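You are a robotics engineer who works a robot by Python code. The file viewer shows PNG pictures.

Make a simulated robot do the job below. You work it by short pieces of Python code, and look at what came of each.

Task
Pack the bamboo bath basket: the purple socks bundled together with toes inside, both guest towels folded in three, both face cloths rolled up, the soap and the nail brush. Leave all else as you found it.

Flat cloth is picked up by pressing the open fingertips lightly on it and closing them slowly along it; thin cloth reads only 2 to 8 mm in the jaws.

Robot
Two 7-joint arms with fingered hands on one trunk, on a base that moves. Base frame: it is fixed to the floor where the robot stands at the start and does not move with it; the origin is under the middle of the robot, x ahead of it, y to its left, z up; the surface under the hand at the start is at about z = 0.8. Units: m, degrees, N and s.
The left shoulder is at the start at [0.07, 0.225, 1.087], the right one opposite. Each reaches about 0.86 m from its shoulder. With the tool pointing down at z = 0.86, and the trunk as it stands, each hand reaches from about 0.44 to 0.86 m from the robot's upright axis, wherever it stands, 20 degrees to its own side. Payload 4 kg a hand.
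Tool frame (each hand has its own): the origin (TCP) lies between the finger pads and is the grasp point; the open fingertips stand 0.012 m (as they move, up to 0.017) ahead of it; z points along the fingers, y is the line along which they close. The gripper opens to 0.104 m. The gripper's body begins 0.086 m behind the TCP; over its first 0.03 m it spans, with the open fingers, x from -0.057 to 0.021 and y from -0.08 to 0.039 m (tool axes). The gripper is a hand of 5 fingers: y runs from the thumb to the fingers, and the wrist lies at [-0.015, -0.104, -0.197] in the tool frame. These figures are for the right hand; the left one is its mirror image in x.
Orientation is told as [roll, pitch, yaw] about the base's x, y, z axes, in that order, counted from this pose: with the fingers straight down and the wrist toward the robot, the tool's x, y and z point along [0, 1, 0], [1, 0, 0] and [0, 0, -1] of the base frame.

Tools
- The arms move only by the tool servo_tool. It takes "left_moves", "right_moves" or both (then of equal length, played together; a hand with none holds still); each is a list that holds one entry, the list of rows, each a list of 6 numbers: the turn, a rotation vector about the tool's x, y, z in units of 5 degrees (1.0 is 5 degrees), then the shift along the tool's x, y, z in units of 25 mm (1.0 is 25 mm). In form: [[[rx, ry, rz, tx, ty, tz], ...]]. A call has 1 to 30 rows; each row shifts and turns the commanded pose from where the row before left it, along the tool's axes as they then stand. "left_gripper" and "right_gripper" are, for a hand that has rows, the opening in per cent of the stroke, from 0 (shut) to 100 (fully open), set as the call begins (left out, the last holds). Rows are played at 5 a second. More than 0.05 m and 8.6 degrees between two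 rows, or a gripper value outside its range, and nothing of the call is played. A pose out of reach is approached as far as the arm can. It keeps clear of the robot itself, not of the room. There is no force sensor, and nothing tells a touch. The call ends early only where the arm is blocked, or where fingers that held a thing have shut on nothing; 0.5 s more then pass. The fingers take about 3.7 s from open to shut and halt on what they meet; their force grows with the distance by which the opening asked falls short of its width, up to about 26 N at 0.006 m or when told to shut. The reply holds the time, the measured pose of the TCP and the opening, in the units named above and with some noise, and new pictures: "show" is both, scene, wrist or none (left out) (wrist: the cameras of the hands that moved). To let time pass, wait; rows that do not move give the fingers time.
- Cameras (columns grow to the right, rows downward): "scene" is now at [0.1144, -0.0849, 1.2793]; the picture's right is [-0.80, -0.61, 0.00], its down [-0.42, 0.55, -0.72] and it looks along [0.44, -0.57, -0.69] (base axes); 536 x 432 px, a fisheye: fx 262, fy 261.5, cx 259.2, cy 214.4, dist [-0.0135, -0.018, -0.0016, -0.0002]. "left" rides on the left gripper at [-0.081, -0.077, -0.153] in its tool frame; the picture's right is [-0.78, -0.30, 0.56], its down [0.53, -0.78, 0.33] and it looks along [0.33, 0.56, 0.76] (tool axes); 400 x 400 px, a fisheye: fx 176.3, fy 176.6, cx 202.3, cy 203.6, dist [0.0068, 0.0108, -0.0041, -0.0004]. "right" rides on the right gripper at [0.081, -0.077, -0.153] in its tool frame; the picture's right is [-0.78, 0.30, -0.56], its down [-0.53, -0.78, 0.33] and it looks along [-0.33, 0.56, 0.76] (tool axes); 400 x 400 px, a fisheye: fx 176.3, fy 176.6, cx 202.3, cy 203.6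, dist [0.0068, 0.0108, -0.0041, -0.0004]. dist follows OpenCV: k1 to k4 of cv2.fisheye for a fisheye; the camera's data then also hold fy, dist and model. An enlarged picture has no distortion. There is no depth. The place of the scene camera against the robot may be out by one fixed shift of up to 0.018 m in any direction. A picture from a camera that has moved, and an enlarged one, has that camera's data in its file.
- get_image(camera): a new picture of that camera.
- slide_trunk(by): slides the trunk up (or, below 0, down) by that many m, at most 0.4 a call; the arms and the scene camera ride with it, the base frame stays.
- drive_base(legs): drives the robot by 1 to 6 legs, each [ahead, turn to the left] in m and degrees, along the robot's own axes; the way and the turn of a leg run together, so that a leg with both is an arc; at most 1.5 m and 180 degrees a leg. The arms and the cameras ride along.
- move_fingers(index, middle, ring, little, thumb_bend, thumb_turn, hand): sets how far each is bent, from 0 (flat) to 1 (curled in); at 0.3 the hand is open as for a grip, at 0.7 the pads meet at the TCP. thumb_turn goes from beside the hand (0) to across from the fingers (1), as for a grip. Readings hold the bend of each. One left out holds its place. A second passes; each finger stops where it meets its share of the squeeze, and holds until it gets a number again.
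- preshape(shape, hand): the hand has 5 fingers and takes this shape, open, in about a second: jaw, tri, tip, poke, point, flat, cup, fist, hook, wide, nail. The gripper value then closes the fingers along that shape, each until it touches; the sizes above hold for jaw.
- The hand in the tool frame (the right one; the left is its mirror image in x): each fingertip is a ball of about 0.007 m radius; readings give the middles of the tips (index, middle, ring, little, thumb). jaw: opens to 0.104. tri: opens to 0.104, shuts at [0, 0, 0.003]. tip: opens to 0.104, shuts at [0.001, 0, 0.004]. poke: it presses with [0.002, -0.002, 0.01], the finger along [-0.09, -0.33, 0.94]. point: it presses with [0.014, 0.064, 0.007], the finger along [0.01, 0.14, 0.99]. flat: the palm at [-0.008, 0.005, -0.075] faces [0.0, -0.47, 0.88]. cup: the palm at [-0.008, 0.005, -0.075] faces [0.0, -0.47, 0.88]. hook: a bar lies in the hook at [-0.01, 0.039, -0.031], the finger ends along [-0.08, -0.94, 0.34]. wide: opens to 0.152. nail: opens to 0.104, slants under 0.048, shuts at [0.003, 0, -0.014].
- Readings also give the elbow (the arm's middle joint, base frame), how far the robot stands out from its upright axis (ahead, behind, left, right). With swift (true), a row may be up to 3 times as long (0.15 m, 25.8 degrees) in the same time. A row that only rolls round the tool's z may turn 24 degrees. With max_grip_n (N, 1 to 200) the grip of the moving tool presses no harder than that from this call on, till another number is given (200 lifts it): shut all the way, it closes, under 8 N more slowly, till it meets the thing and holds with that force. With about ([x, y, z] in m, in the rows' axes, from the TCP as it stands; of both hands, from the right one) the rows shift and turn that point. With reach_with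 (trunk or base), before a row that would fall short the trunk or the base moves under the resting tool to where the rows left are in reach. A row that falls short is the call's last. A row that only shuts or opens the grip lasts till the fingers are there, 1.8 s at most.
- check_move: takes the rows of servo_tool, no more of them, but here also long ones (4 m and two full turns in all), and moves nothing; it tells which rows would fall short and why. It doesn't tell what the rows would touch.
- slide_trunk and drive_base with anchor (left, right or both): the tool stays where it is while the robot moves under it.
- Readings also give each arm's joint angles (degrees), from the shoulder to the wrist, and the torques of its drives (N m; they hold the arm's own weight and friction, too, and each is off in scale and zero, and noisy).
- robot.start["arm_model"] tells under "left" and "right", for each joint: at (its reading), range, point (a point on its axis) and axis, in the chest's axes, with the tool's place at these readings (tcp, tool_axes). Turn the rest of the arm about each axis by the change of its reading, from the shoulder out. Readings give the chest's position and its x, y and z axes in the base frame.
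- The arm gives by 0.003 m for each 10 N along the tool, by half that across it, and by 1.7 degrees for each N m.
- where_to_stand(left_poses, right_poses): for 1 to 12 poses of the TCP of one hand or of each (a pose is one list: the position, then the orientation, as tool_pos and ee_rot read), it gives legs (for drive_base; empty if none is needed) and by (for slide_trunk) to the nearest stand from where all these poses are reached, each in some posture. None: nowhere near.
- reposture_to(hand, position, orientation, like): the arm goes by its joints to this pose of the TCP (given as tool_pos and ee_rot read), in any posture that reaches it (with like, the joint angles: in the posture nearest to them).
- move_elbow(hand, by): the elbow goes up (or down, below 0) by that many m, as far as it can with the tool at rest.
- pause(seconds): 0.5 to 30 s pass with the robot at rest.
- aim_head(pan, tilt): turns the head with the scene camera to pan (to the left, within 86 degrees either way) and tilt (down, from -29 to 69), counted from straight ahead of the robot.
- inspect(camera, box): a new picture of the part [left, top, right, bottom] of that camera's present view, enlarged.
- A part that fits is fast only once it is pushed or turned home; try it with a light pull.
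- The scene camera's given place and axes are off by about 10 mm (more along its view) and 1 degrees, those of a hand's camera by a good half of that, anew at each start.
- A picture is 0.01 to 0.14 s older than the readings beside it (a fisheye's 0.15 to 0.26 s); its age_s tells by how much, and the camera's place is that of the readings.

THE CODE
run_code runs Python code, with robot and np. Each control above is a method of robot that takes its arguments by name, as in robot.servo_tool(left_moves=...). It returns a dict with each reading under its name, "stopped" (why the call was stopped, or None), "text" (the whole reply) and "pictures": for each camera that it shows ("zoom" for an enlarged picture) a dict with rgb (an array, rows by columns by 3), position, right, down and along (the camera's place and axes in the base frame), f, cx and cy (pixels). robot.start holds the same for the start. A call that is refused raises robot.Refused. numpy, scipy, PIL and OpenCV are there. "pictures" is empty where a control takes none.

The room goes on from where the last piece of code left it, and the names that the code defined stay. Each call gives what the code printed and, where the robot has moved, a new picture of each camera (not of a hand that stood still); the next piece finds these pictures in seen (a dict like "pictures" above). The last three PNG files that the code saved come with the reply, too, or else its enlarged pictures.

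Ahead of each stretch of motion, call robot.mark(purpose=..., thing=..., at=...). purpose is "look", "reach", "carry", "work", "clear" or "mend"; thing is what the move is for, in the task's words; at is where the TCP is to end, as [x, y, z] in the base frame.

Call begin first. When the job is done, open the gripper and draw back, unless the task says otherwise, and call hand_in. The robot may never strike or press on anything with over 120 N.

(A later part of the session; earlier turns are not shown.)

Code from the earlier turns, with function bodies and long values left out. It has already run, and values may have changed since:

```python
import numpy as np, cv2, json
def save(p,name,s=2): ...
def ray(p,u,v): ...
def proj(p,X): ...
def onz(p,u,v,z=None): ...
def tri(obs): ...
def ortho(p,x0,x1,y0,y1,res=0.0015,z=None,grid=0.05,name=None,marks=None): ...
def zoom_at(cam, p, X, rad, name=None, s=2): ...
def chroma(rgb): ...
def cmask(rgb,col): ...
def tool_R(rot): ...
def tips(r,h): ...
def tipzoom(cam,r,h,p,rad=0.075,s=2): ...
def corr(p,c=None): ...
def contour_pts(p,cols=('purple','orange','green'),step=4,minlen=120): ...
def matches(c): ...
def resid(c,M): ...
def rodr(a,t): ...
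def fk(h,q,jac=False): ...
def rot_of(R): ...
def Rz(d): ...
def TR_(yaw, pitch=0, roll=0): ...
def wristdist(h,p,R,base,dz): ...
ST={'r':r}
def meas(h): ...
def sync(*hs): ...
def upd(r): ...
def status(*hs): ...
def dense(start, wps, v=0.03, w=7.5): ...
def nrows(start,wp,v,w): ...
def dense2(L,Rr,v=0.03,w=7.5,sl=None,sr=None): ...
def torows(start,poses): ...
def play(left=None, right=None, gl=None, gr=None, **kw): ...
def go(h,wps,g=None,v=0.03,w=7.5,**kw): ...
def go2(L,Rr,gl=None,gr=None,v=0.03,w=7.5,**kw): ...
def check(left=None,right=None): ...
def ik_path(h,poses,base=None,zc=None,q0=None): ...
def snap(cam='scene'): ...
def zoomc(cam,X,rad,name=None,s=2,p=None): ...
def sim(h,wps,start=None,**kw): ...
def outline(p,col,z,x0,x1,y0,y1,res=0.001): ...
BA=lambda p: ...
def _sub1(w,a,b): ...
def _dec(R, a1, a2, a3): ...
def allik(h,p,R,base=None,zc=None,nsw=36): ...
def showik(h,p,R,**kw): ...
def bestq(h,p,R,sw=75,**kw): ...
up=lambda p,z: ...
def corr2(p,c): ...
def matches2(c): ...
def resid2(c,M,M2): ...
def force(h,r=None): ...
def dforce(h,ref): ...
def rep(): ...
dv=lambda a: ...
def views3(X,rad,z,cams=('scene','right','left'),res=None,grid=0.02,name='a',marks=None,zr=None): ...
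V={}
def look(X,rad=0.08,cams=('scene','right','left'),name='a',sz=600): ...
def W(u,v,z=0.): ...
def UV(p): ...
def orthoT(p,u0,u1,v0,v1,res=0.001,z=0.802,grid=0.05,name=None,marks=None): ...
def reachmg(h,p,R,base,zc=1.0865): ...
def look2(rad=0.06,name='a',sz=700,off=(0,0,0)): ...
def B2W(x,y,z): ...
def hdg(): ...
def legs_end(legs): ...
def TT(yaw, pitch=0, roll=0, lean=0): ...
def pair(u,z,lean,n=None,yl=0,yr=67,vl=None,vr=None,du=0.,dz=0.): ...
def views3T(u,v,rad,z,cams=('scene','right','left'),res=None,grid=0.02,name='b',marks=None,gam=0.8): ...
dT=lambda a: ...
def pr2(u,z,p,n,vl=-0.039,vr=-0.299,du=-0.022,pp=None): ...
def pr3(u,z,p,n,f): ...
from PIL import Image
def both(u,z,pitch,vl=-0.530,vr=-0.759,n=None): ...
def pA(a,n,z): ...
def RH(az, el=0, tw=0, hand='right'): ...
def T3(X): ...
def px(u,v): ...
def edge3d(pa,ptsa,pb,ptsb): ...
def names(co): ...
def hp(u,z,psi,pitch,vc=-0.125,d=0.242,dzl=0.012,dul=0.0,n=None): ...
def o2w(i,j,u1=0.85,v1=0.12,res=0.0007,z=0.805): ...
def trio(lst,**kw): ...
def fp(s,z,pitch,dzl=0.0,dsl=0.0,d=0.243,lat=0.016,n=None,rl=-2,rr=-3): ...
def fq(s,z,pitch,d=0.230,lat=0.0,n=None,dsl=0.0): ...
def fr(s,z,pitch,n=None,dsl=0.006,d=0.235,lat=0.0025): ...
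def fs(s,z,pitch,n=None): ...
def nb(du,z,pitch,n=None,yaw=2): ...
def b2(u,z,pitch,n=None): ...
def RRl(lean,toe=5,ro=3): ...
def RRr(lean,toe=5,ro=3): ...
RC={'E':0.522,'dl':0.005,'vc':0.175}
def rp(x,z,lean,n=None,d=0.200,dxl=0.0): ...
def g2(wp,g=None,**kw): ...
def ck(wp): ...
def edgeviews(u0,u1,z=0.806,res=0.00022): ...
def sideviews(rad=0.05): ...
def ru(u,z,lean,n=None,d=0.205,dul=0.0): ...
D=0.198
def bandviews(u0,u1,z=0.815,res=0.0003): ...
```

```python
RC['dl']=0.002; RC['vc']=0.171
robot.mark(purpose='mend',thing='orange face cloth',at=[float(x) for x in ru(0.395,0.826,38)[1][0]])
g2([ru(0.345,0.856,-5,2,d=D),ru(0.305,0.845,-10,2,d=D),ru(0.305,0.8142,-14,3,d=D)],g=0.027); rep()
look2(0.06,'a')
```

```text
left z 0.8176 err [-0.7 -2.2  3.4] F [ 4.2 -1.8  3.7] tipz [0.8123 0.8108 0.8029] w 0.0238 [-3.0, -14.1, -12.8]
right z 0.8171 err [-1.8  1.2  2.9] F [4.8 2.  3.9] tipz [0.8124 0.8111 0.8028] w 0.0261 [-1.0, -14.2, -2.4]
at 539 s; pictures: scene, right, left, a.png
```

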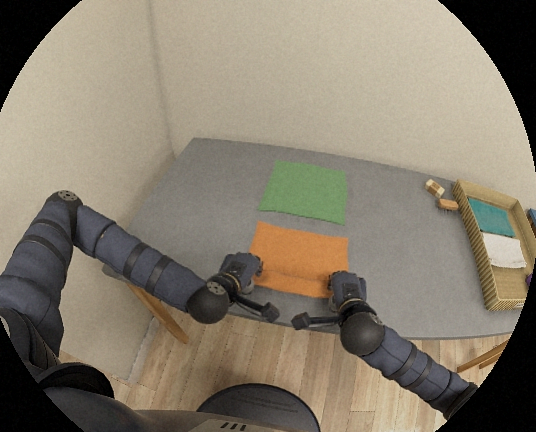

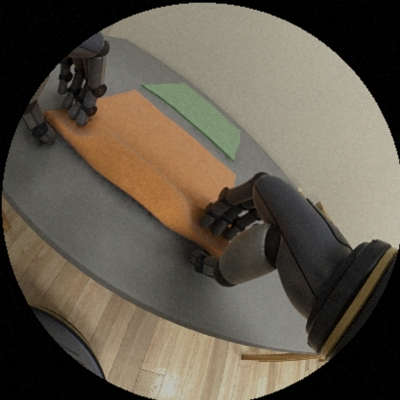

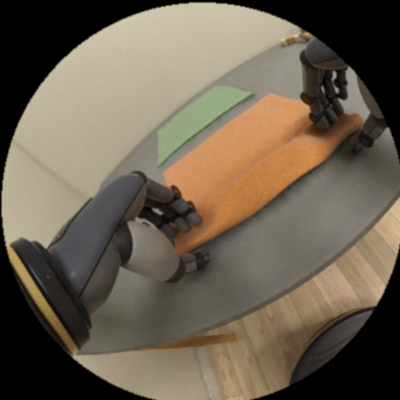

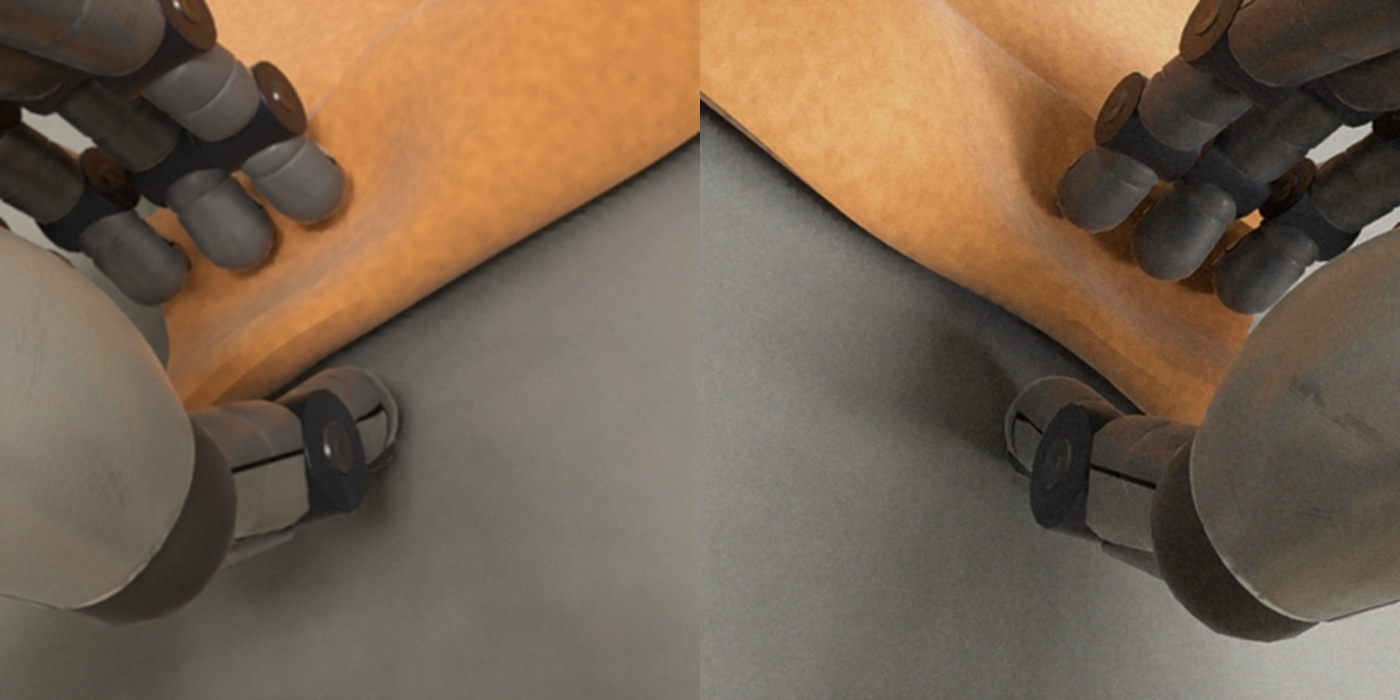

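```python
g2([ru(0.316,0.8145,-19,7,d=D)],g=0.0)
g2([ru(0.320,0.830,-4,2,d=D),ru(0.335,0.848,12,2,d=D+0.002),ru(0.360,0.850,26,2,d=D+0.003),ru(0.383,0.839,36,2,d=D+0.003),ru(0.396,0.8265,40,2,d=D+0.003)]); status()
zoomc('scene',W(0.38,0.175,0.81),0.16,'z1')
orthoT(snap('scene'),0.26,0.56,0.01,0.35,res=0.0004,z=0.812,grid=0.02,name='o1')
look2(0.07,'a')
```

```text
left [0.4309 0.2152 0.8264] rot [-8.1, 39.7, -14.1] err mm [ 0.5 -1.3 -0.1] deg 0.1 w 0.0 q [81.9, 25.2, -105.7, 71.3, 96.0, -67.2, 44.3] elb [0.304, 0.475, 1.15]
right [0.401  0.018  0.8266] rot [4.4, 39.7, -1.0] err mm [-0.8  0.5  0.1] deg 0.2 w 0.0 q [50.8, 12.9, -47.0, 68.9, 46.8, -100.6, 32.2] elb [0.166, -0.144, 1.004]
t 544.4 base [-0.1157, 0.1881, -8.8] chest z 1.1988
at 544 s; pictures: scene, right, left, z1.png, o1.png, a.png
```

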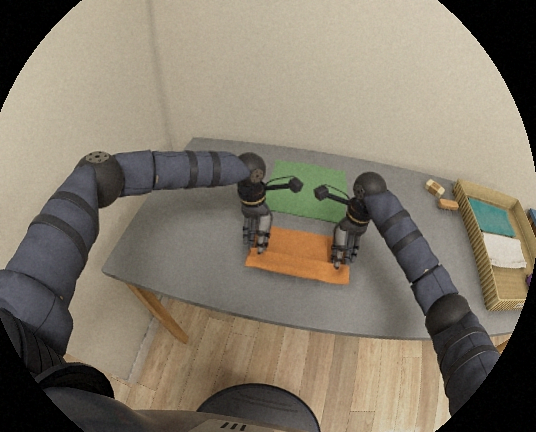

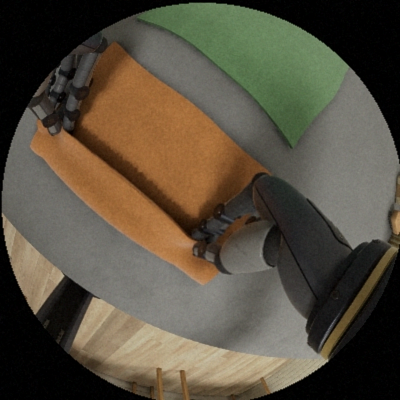

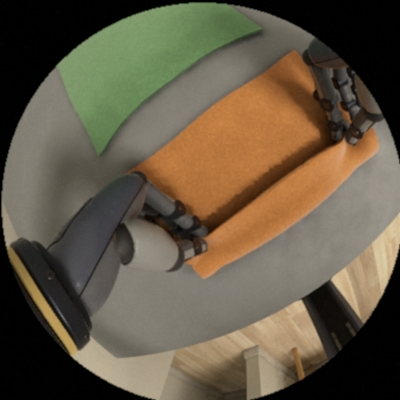

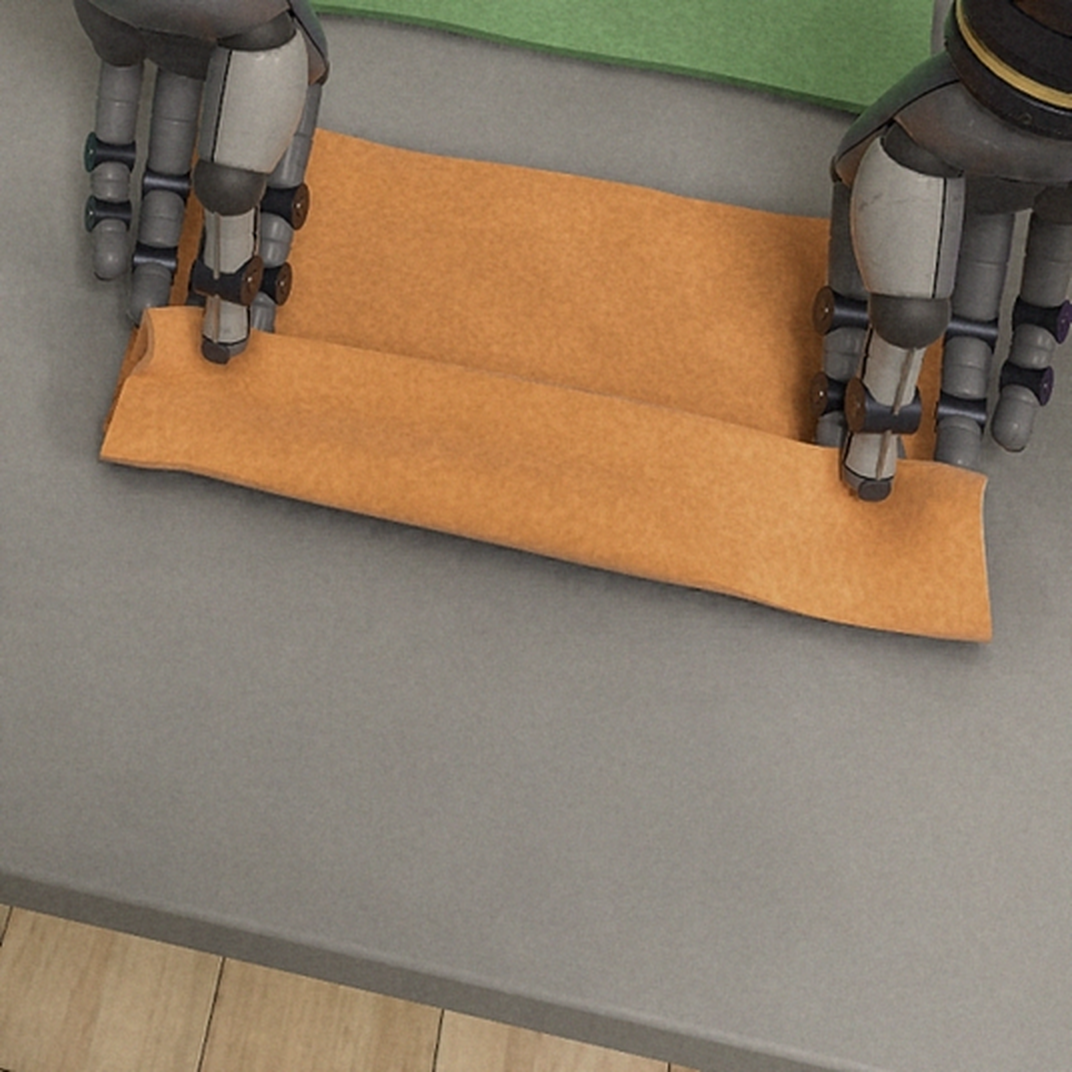

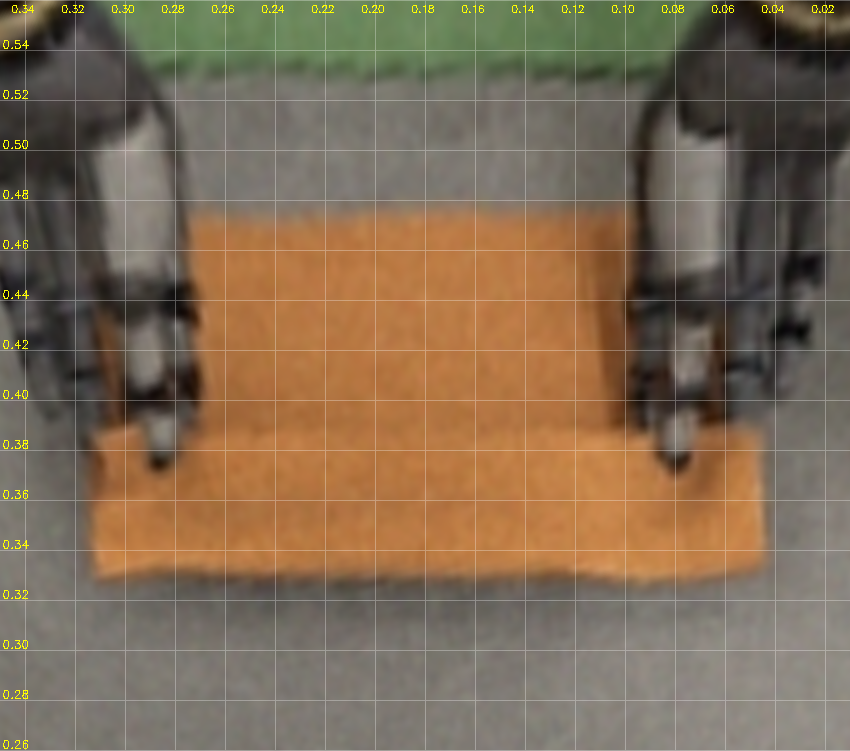

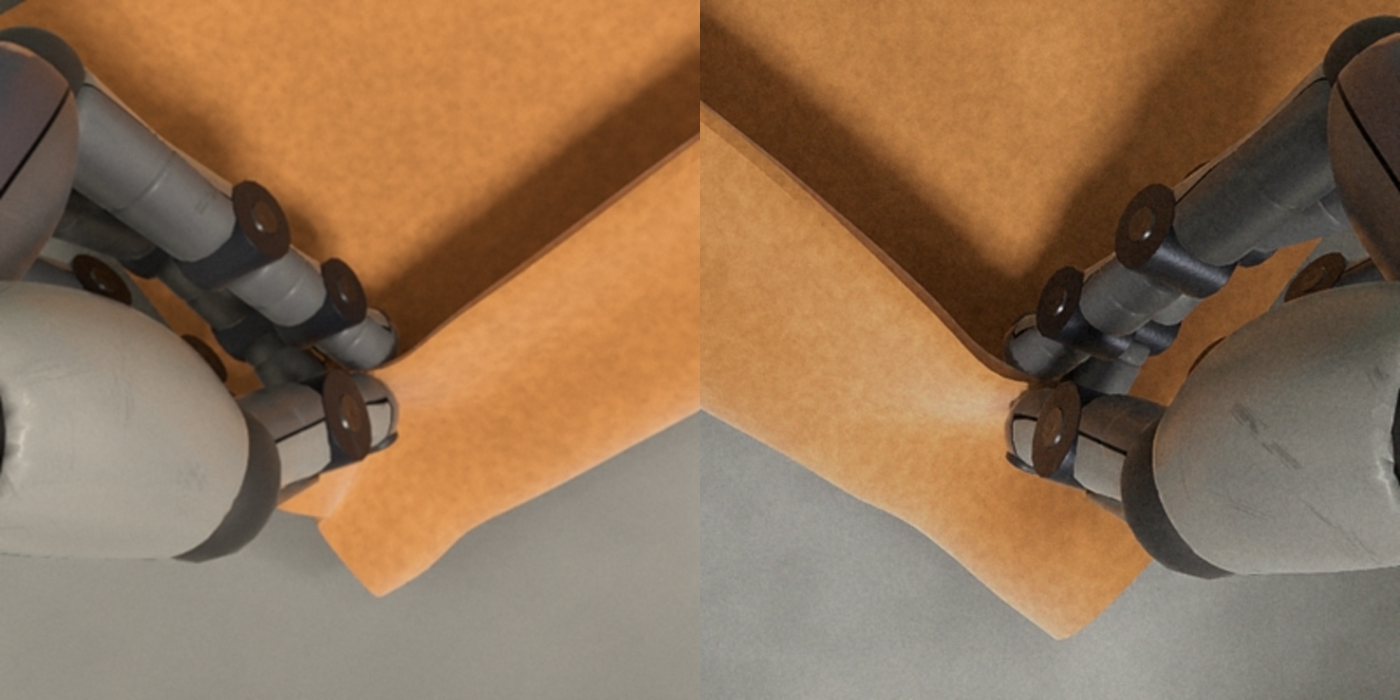

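```python
g2([ru(0.401,0.8265,26,2,d=D+0.003),ru(0.409,0.826,10,3,d=D+0.003),ru(0.411,0.8225,2,2,d=D+0.002)],g=0.034)
for h in ('left','right'): print(h,[[float(x) for x in T3(t)] for t in np.array(tips(ST['r'],h))[[0,1,2,4]]])
g2([ru(0.411,0.853,0,3,d=D)]); status()
zoomc('scene',W(0.38,0.175,0.81),0.16,'z1')
bandviews(0.32,0.50,z=0.818)
```

```text
left [[0.4371, 0.2623, 0.8192], [0.4379, 0.2785, 0.8181], [0.4399, 0.2952, 0.8203], [0.3878, 0.2729, 0.8204]]
right [[0.4334, 0.0792, 0.8181], [0.4346, 0.0618, 0.8179], [0.437, 0.0446, 0.8205], [0.3848, 0.0696, 0.821]]
left [0.4457 0.212  0.8532] rot [-3.9, -0.1, -12.6] err mm [ 0.6 -1.   0.2] deg 0.1 w 0.0343 q [85.8, 37.2, -112.0, 106.2, 38.8, -55.9, 89.1] elb [0.283, 0.541, 1.171]
right [0.4155 0.017  0.853 ] rot [0.1, 0.1, -2.6] err mm [-1.4 -0.   0. ] deg 0.1 w 0.0335 q [38.2, 25.2, -50.2, 104.6, 19.3, -83.0, 46.5] elb [0.095, -0.201, 0.966]
t 547.5 base [-0.1157, 0.1881, -8.8] chest z 1.1982
at 548 s; pictures: scene, right, left, z1.png, bv.png
```

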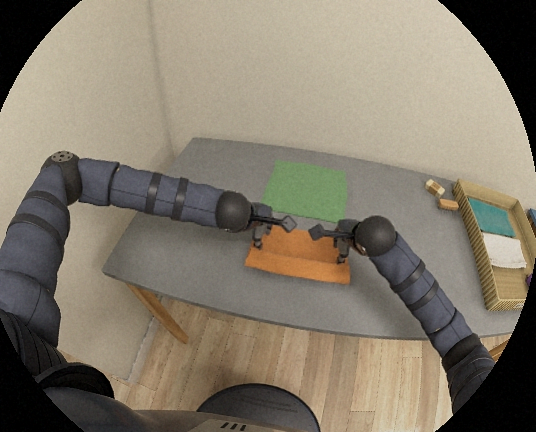

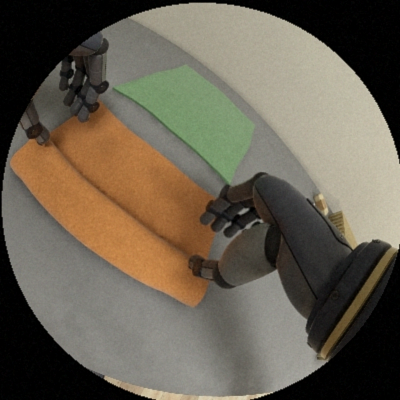

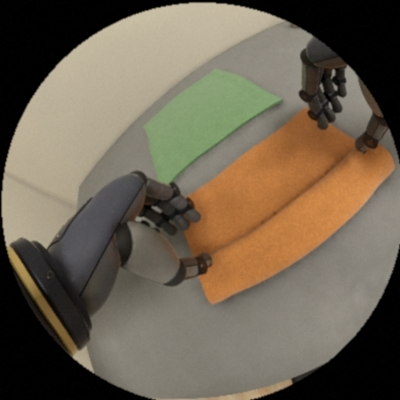

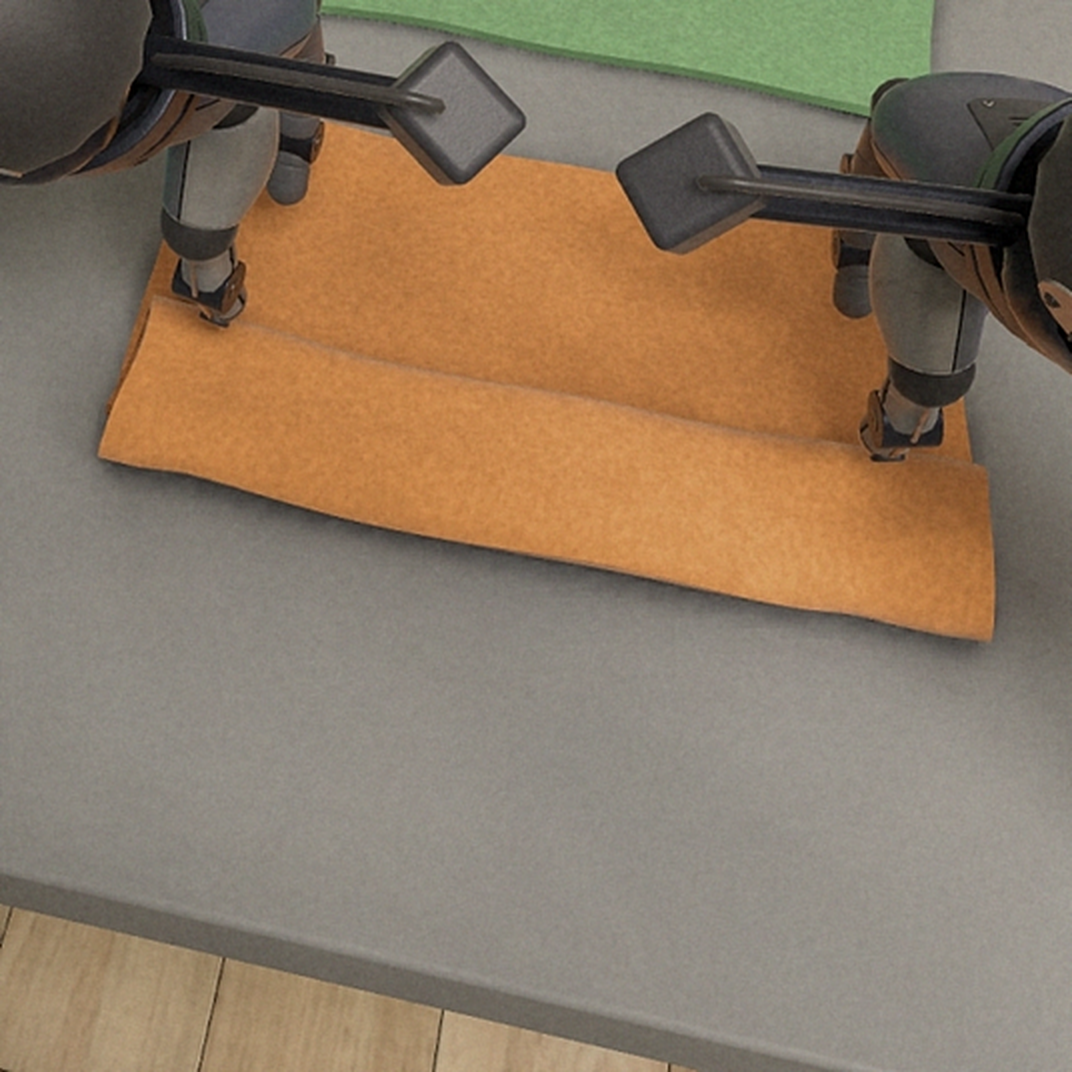

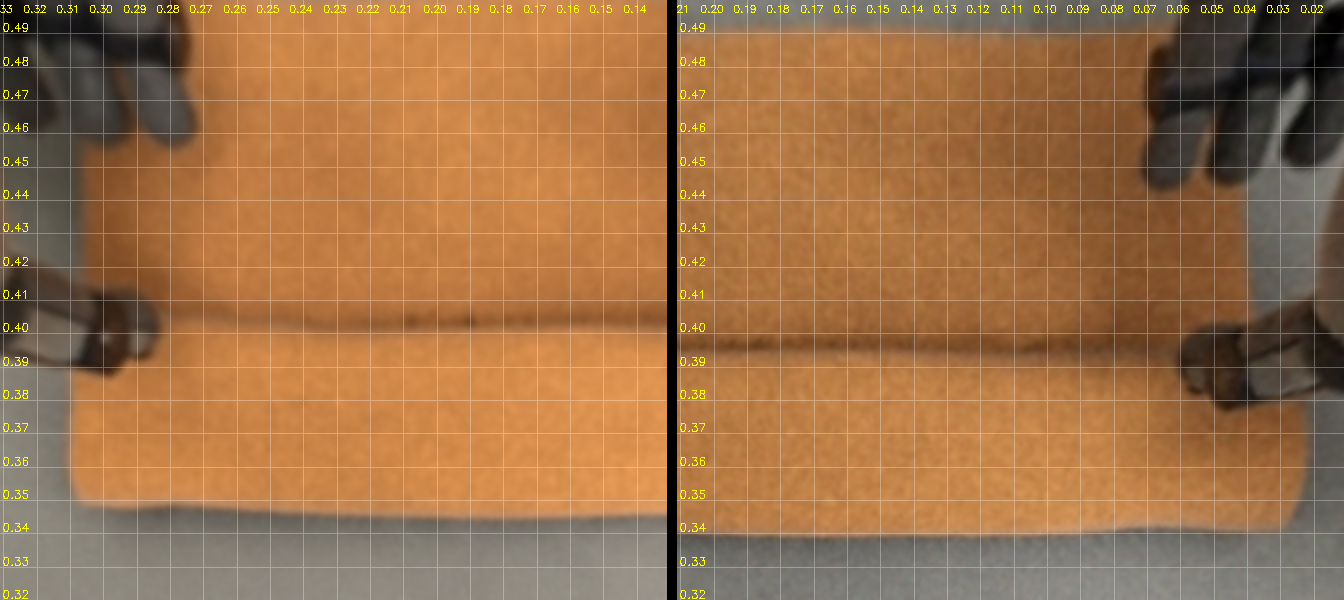

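```python
status()
print(RC,D)
```

```text
left [0.4457 0.212  0.8532] rot [-3.9, -0.1, -12.6] err mm [ 0.6 -1.   0.2] deg 0.1 w 0.0343 q [85.8, 37.2, -112.0, 106.2, 38.8, -55.9, 89.1] elb [0.283, 0.541, 1.171]
right [0.4155 0.017  0.853 ] rot [0.1, 0.1, -2.6] err mm [-1.4 -0.   0. ] deg 0.1 w 0.0335 q [38.2, 25.2, -50.2, 104.6, 19.3, -83.0, 46.5] elb [0.095, -0.201, 0.966]
t 547.5 base [-0.1157, 0.1881, -8.8] chest z 1.1982
{'E': 0.522, 'dl': 0.002, 'vc': 0.171} 0.198
at 548 s; pictures: none, as the robot has not moved
```

```python
p=snap('scene'); Image.fromarray(cv2.resize(p['rgb'],None,fx=2,fy=2,interpolation=cv2.INTER_CUBIC)).save('s.png')
bandviews(0.30,0.52,z=0.815)
look2(0.10,'a',off=(0,0,-0.03))
```

```text
at 548 s; pictures: s.png, bv.png, a.png
```

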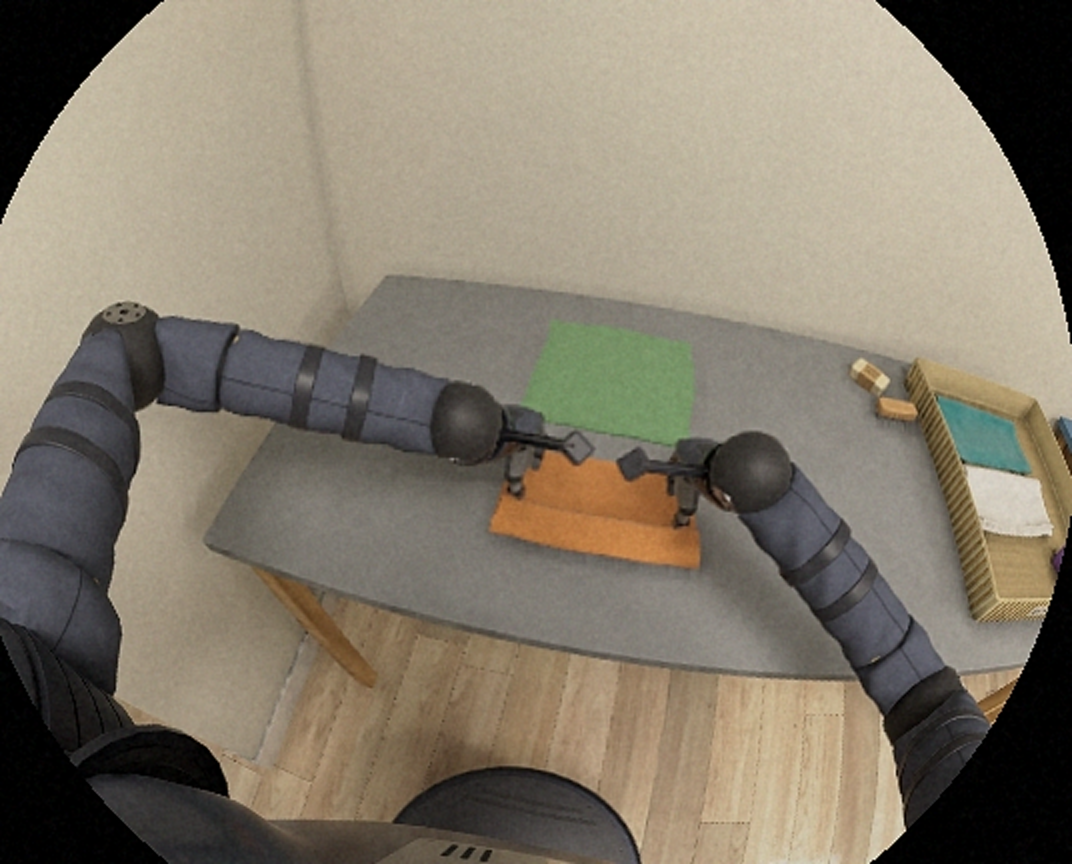

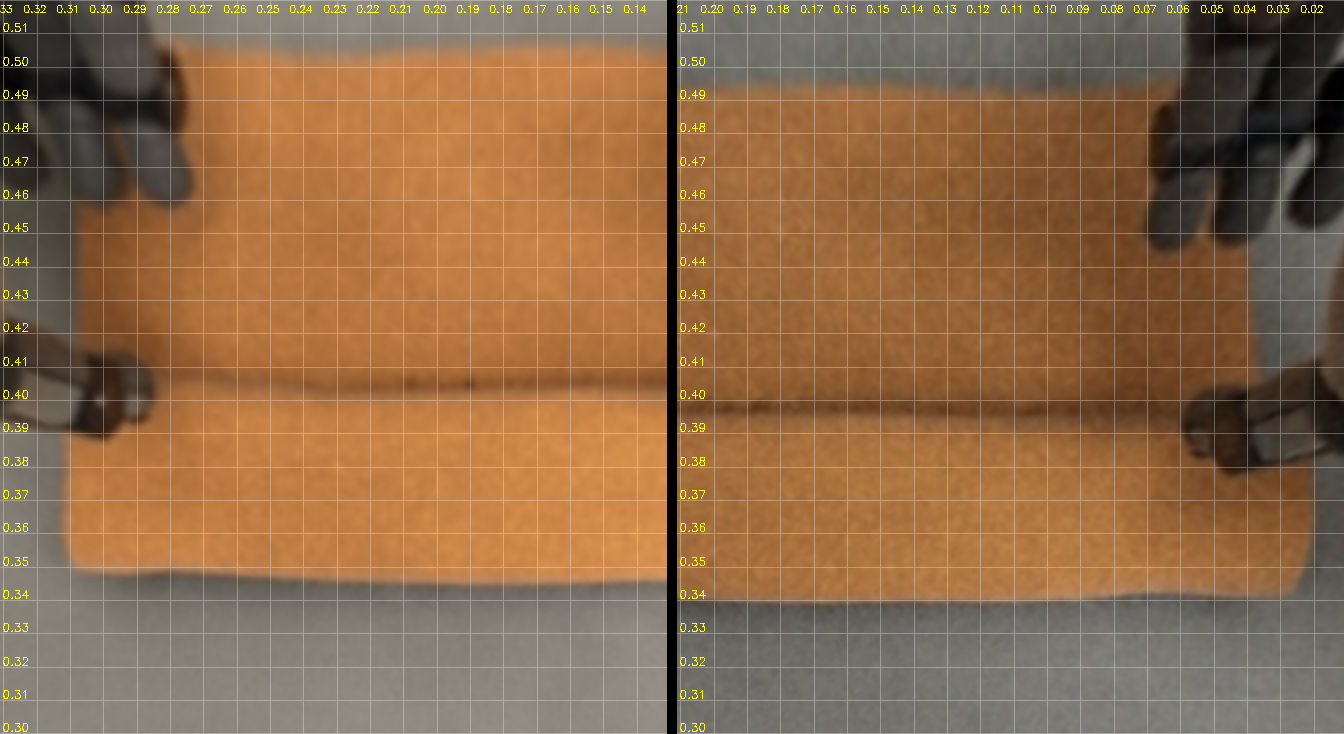

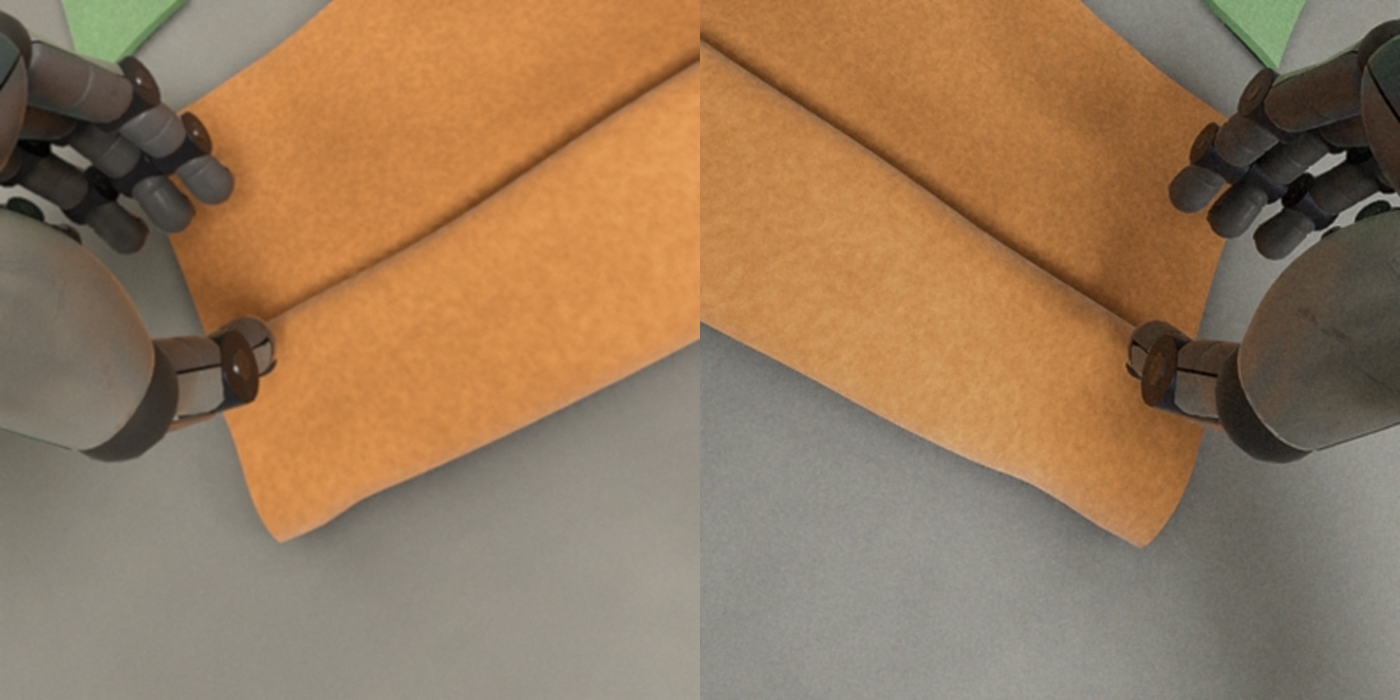

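```python
ref={h:force(h)[1] for h in ('left','right')}
wp=[ru(0.372,0.851,-9,d=D),ru(0.353,0.840,-14,d=D),ru(0.353,0.822,-15,2,d=D),ru(0.353,0.8155,-15,2,d=D)]
ck(wp)
robot.mark(purpose='reach',thing='orange face cloth roll',at=W(0.353,RC['vc'],0.8155).tolist())
g2(wp,g=0.031,v=0.02)
rep()
for h in ('left','right'): print(h,[np.round(T3(t),4).tolist() for t in tips(ST['r'],h)])
look2(0.07,'a')
```

```text
every row is in reach
left fingertips at the last pose, as now bent (base frame): [[0.41, 0.208, 0.818], [0.414, 0.224, 0.818], [0.417, 0.24, 0.821], [0.419, 0.257, 0.832], [0.365, 0.224, 0.806]]
right fingertips at the last pose, as now bent (base frame): [[0.383, 0.03, 0.818], [0.382, 0.013, 0.818], [0.381, -0.004, 0.821], [0.38, -0.018, 0.835], [0.335, 0.026, 0.806]]
left z 0.8183 err [ 0.  -1.5  2.8] F [ 3.4 -0.1  5.8] tipz [0.8138 0.8127 0.8024] w 0.0316 [-2.6, -15.2, -12.8]
right z 0.8182 err [-1.2  0.7  2.7] F [ 4.9 -0.1  3.3] tipz [0.8131 0.8124 0.8023] w 0.03 [-1.2, -14.9, -2.5]
left [[0.3774, 0.2592, 0.8208], [0.3781, 0.2781, 0.8197], [0.3812, 0.2936, 0.8231], [0.38, 0.3095, 0.8344], [0.3335, 0.2702, 0.8094]]
right [[0.3732, 0.0814, 0.8201], [0.3754, 0.0635, 0.8194], [0.3758, 0.0463, 0.8244], [0.3772, 0.0321, 0.837], [0.3314, 0.0709, 0.8093]]
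at 549 s; pictures: scene, right, left, a.png
```

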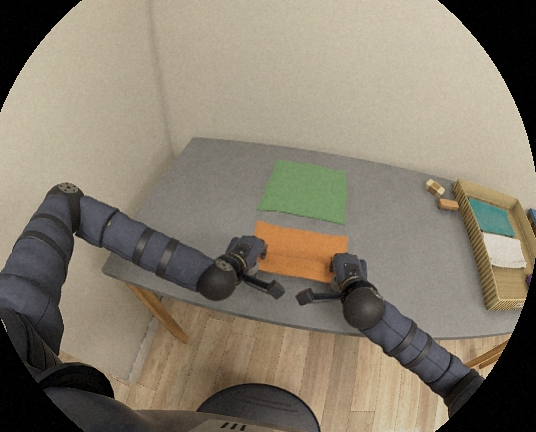

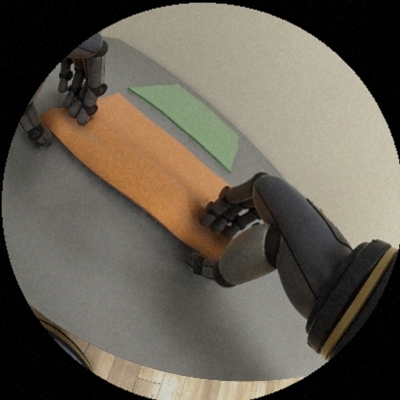

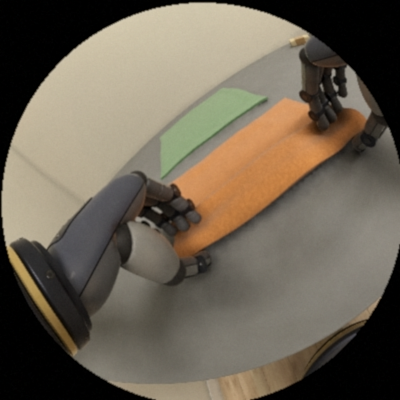

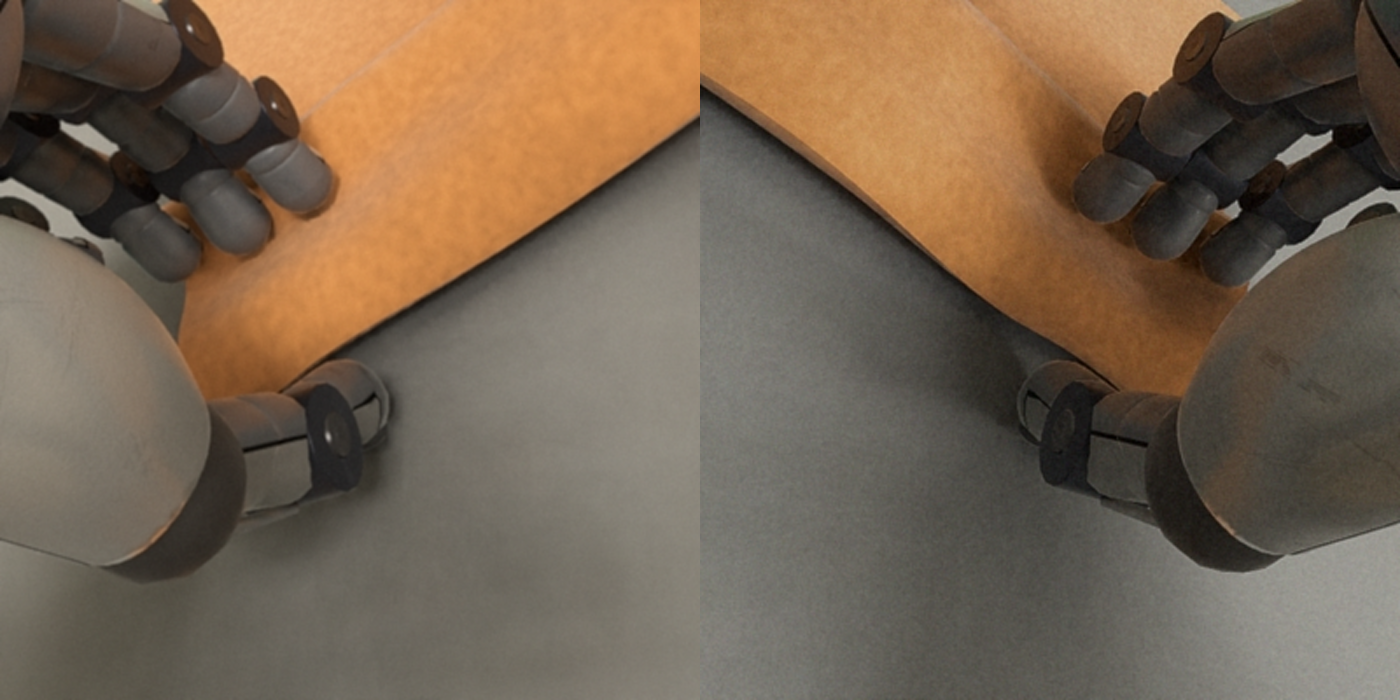

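```python
robot.mark(purpose='work',thing='orange face cloth: pinch the roll',at=W(0.364,RC['vc'],0.8145).tolist())
g2([ru(0.364,0.8145,-19,7,d=D),ru(0.364,0.8145,-19,1,d=D)],g=0.0)
rep()
for h in ('left','right'): print(h,[np.round(T3(t),4).tolist() for t in tips(ST['r'],h)])
look2(0.07,'a')
```

```text
left z 0.8189 err [ 0.4 -2.8  4.4] F [ 4.7 -3.7  5.5] tipz [0.8092 0.8105 0.8054] w 0.0 [-2.4, -19.4, -13.1]
right z 0.8186 err [-1.7  2.3  4.1] F [5.7 2.2 3.9] tipz [0.809  0.8086 0.8056] w 0.0 [-1.3, -19.2, -2.1]
left [[0.3725, 0.2604, 0.8162], [0.3751, 0.2776, 0.8175], [0.37, 0.2952, 0.8176], [0.3693, 0.3109, 0.8291], [0.3588, 0.2665, 0.8124]]
right [[0.3691, 0.0813, 0.816], [0.3673, 0.0631, 0.8156], [0.3639, 0.0462, 0.8194], [0.3629, 0.0311, 0.832], [0.3542, 0.0747, 0.8126]]
at 552 s; pictures: scene, right, left, a.png
```

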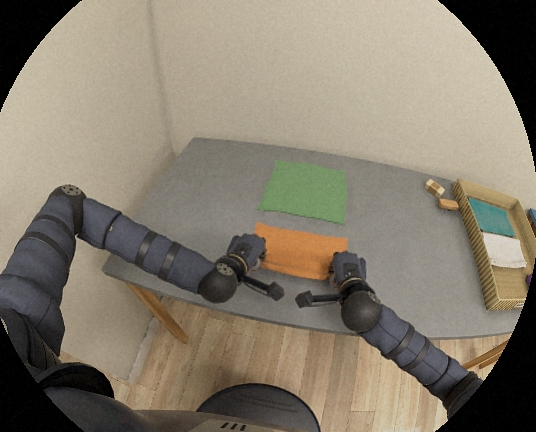

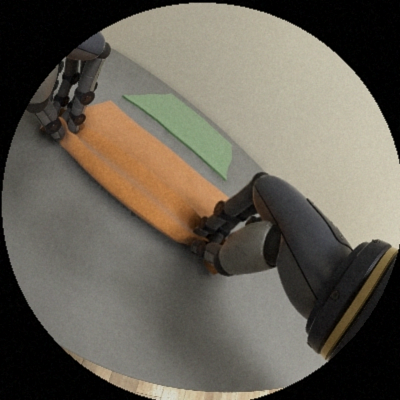

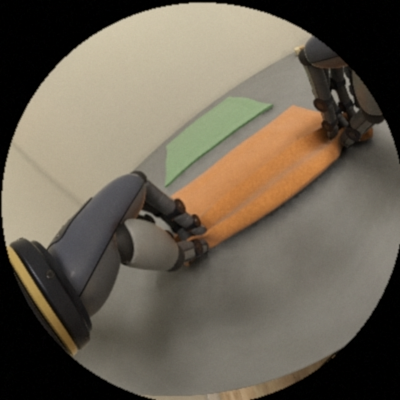

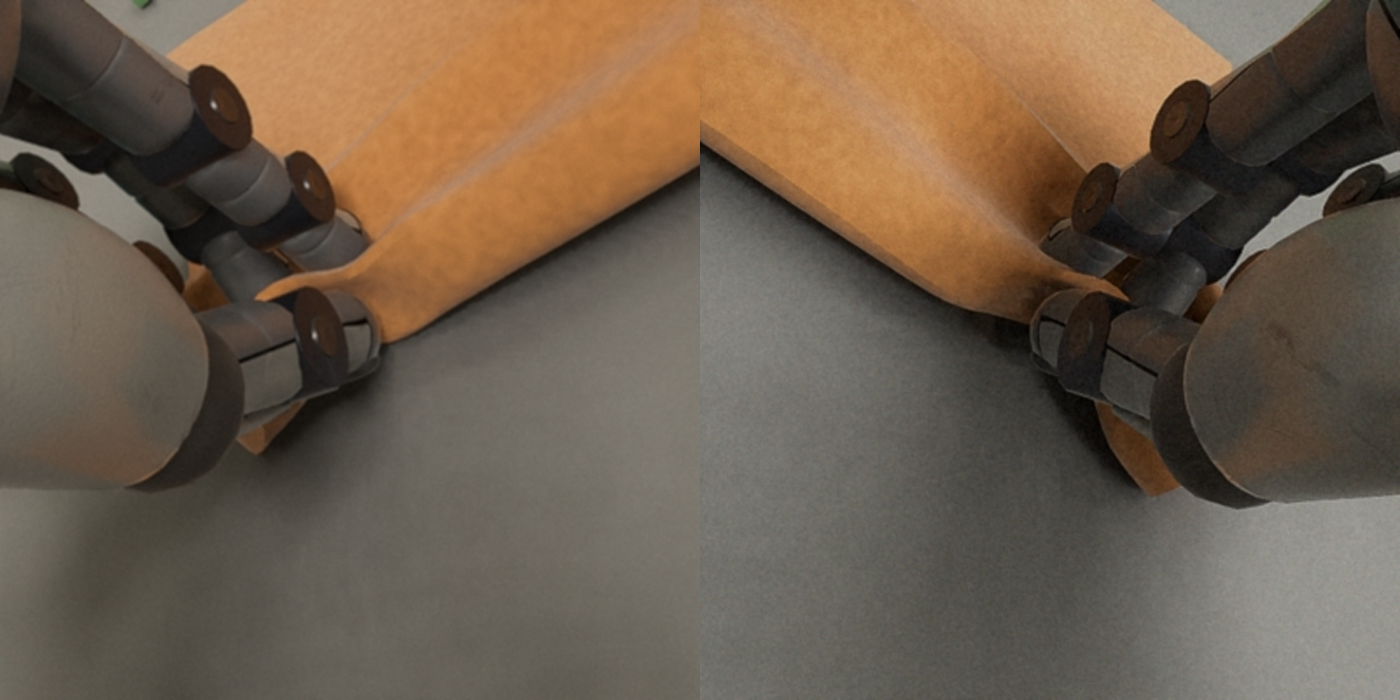

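```python
wp=[ru(0.368,0.832,-4,d=D),ru(0.385,0.854,12,d=D),ru(0.414,0.858,26,d=D),ru(0.442,0.845,36,d=D),ru(0.457,0.830,40,d=D)]
ck(wp)
robot.mark(purpose='work',thing='orange face cloth: roll it a half turn',at=W(0.457,RC['vc'],0.83).tolist())
g2(wp,v=0.014,w=6)
rep()
for h in ('left','right'): print(h,[np.round(T3(t),4).tolist() for t in tips(ST['r'],h)])
look2(0.09,'a')
```

```text
every row is in reach
left fingertips at the last pose, as now bent (base frame): [[0.491, 0.199, 0.823], [0.495, 0.215, 0.822], [0.495, 0.233, 0.827], [0.506, 0.248, 0.834], [0.481, 0.207, 0.834]]
right fingertips at the last pose, as now bent (base frame): [[0.464, 0.018, 0.823], [0.461, 0.001, 0.825], [0.46, -0.016, 0.829], [0.467, -0.032, 0.836], [0.453, 0.014, 0.834]]
left z 0.8304 err [ 0.9 -1.1  0.4] F [-1.1 -1.7 -6.4] tipz [0.8169 0.8187 0.826 ] w 0.0 [-8.0, 39.7, -14.0]
right z 0.8303 err [-0.8  1.4  0.3] F [ 0.2 -0.3 -5.9] tipz [0.817  0.8195 0.8269] w 0.0 [4.5, 39.9, -0.9]
left [[0.461, 0.2614, 0.8239], [0.4596, 0.2812, 0.8257], [0.4597, 0.297, 0.8285], [0.4701, 0.3126, 0.8338], [0.4506, 0.2676, 0.833]]
right [[0.4561, 0.0789, 0.824], [0.4564, 0.0612, 0.8265], [0.4578, 0.0454, 0.8292], [0.4681, 0.0304, 0.8365], [0.4469, 0.0739, 0.8339]]
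at 555 s; pictures: scene, right, left, a.png
```

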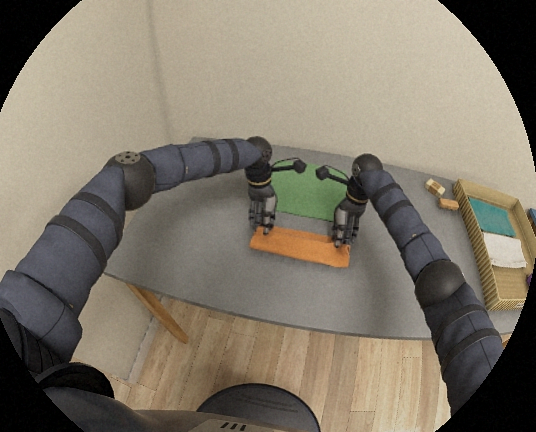

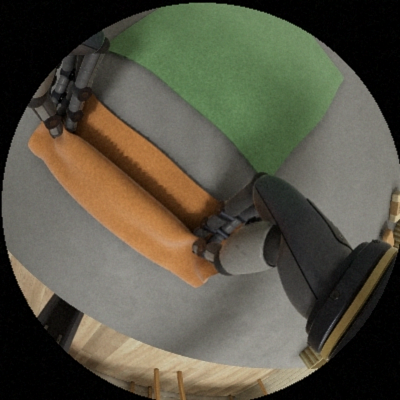

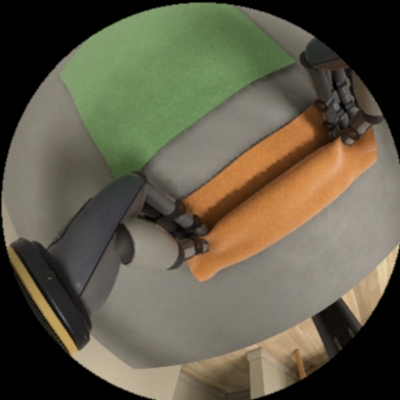

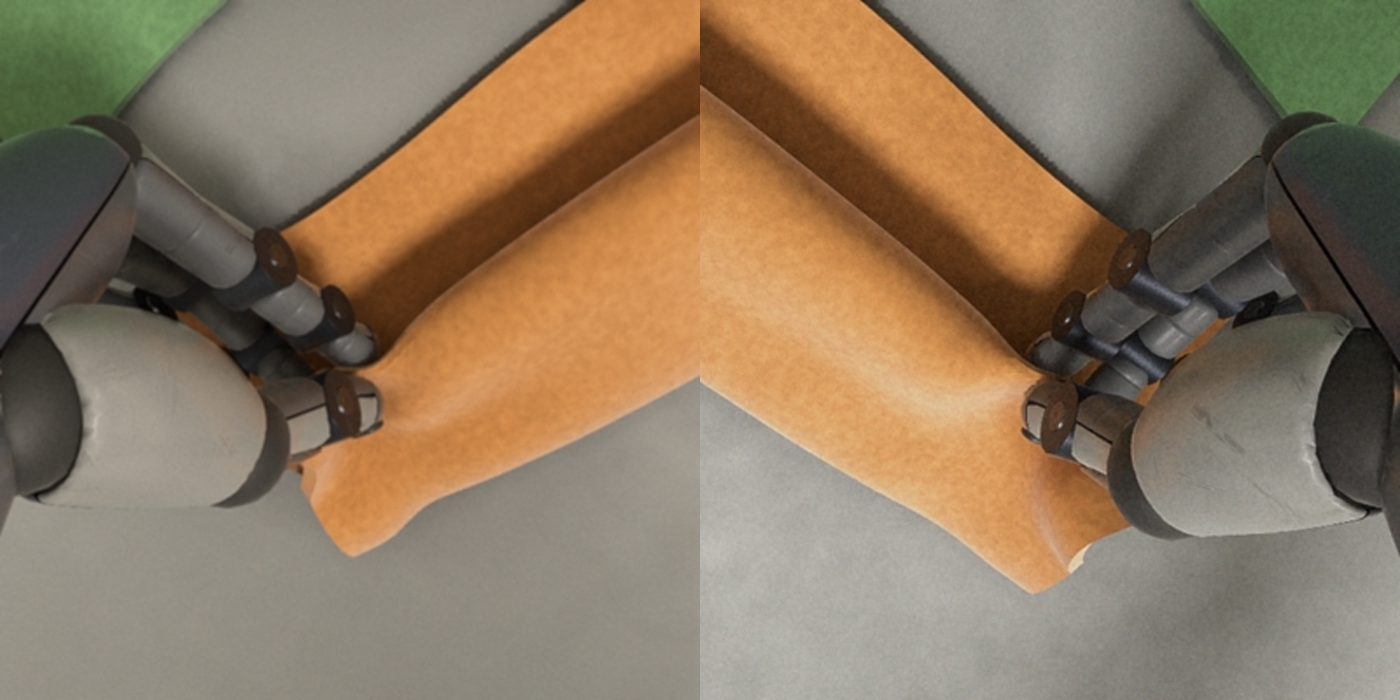

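```python
bandviews(0.36,0.56,z=0.812)
V['s']=zoomc('scene',W(0.44,0.17,0.82),0.19,'s')
```

```text
at 555 s; pictures: bv.png, s.png
```

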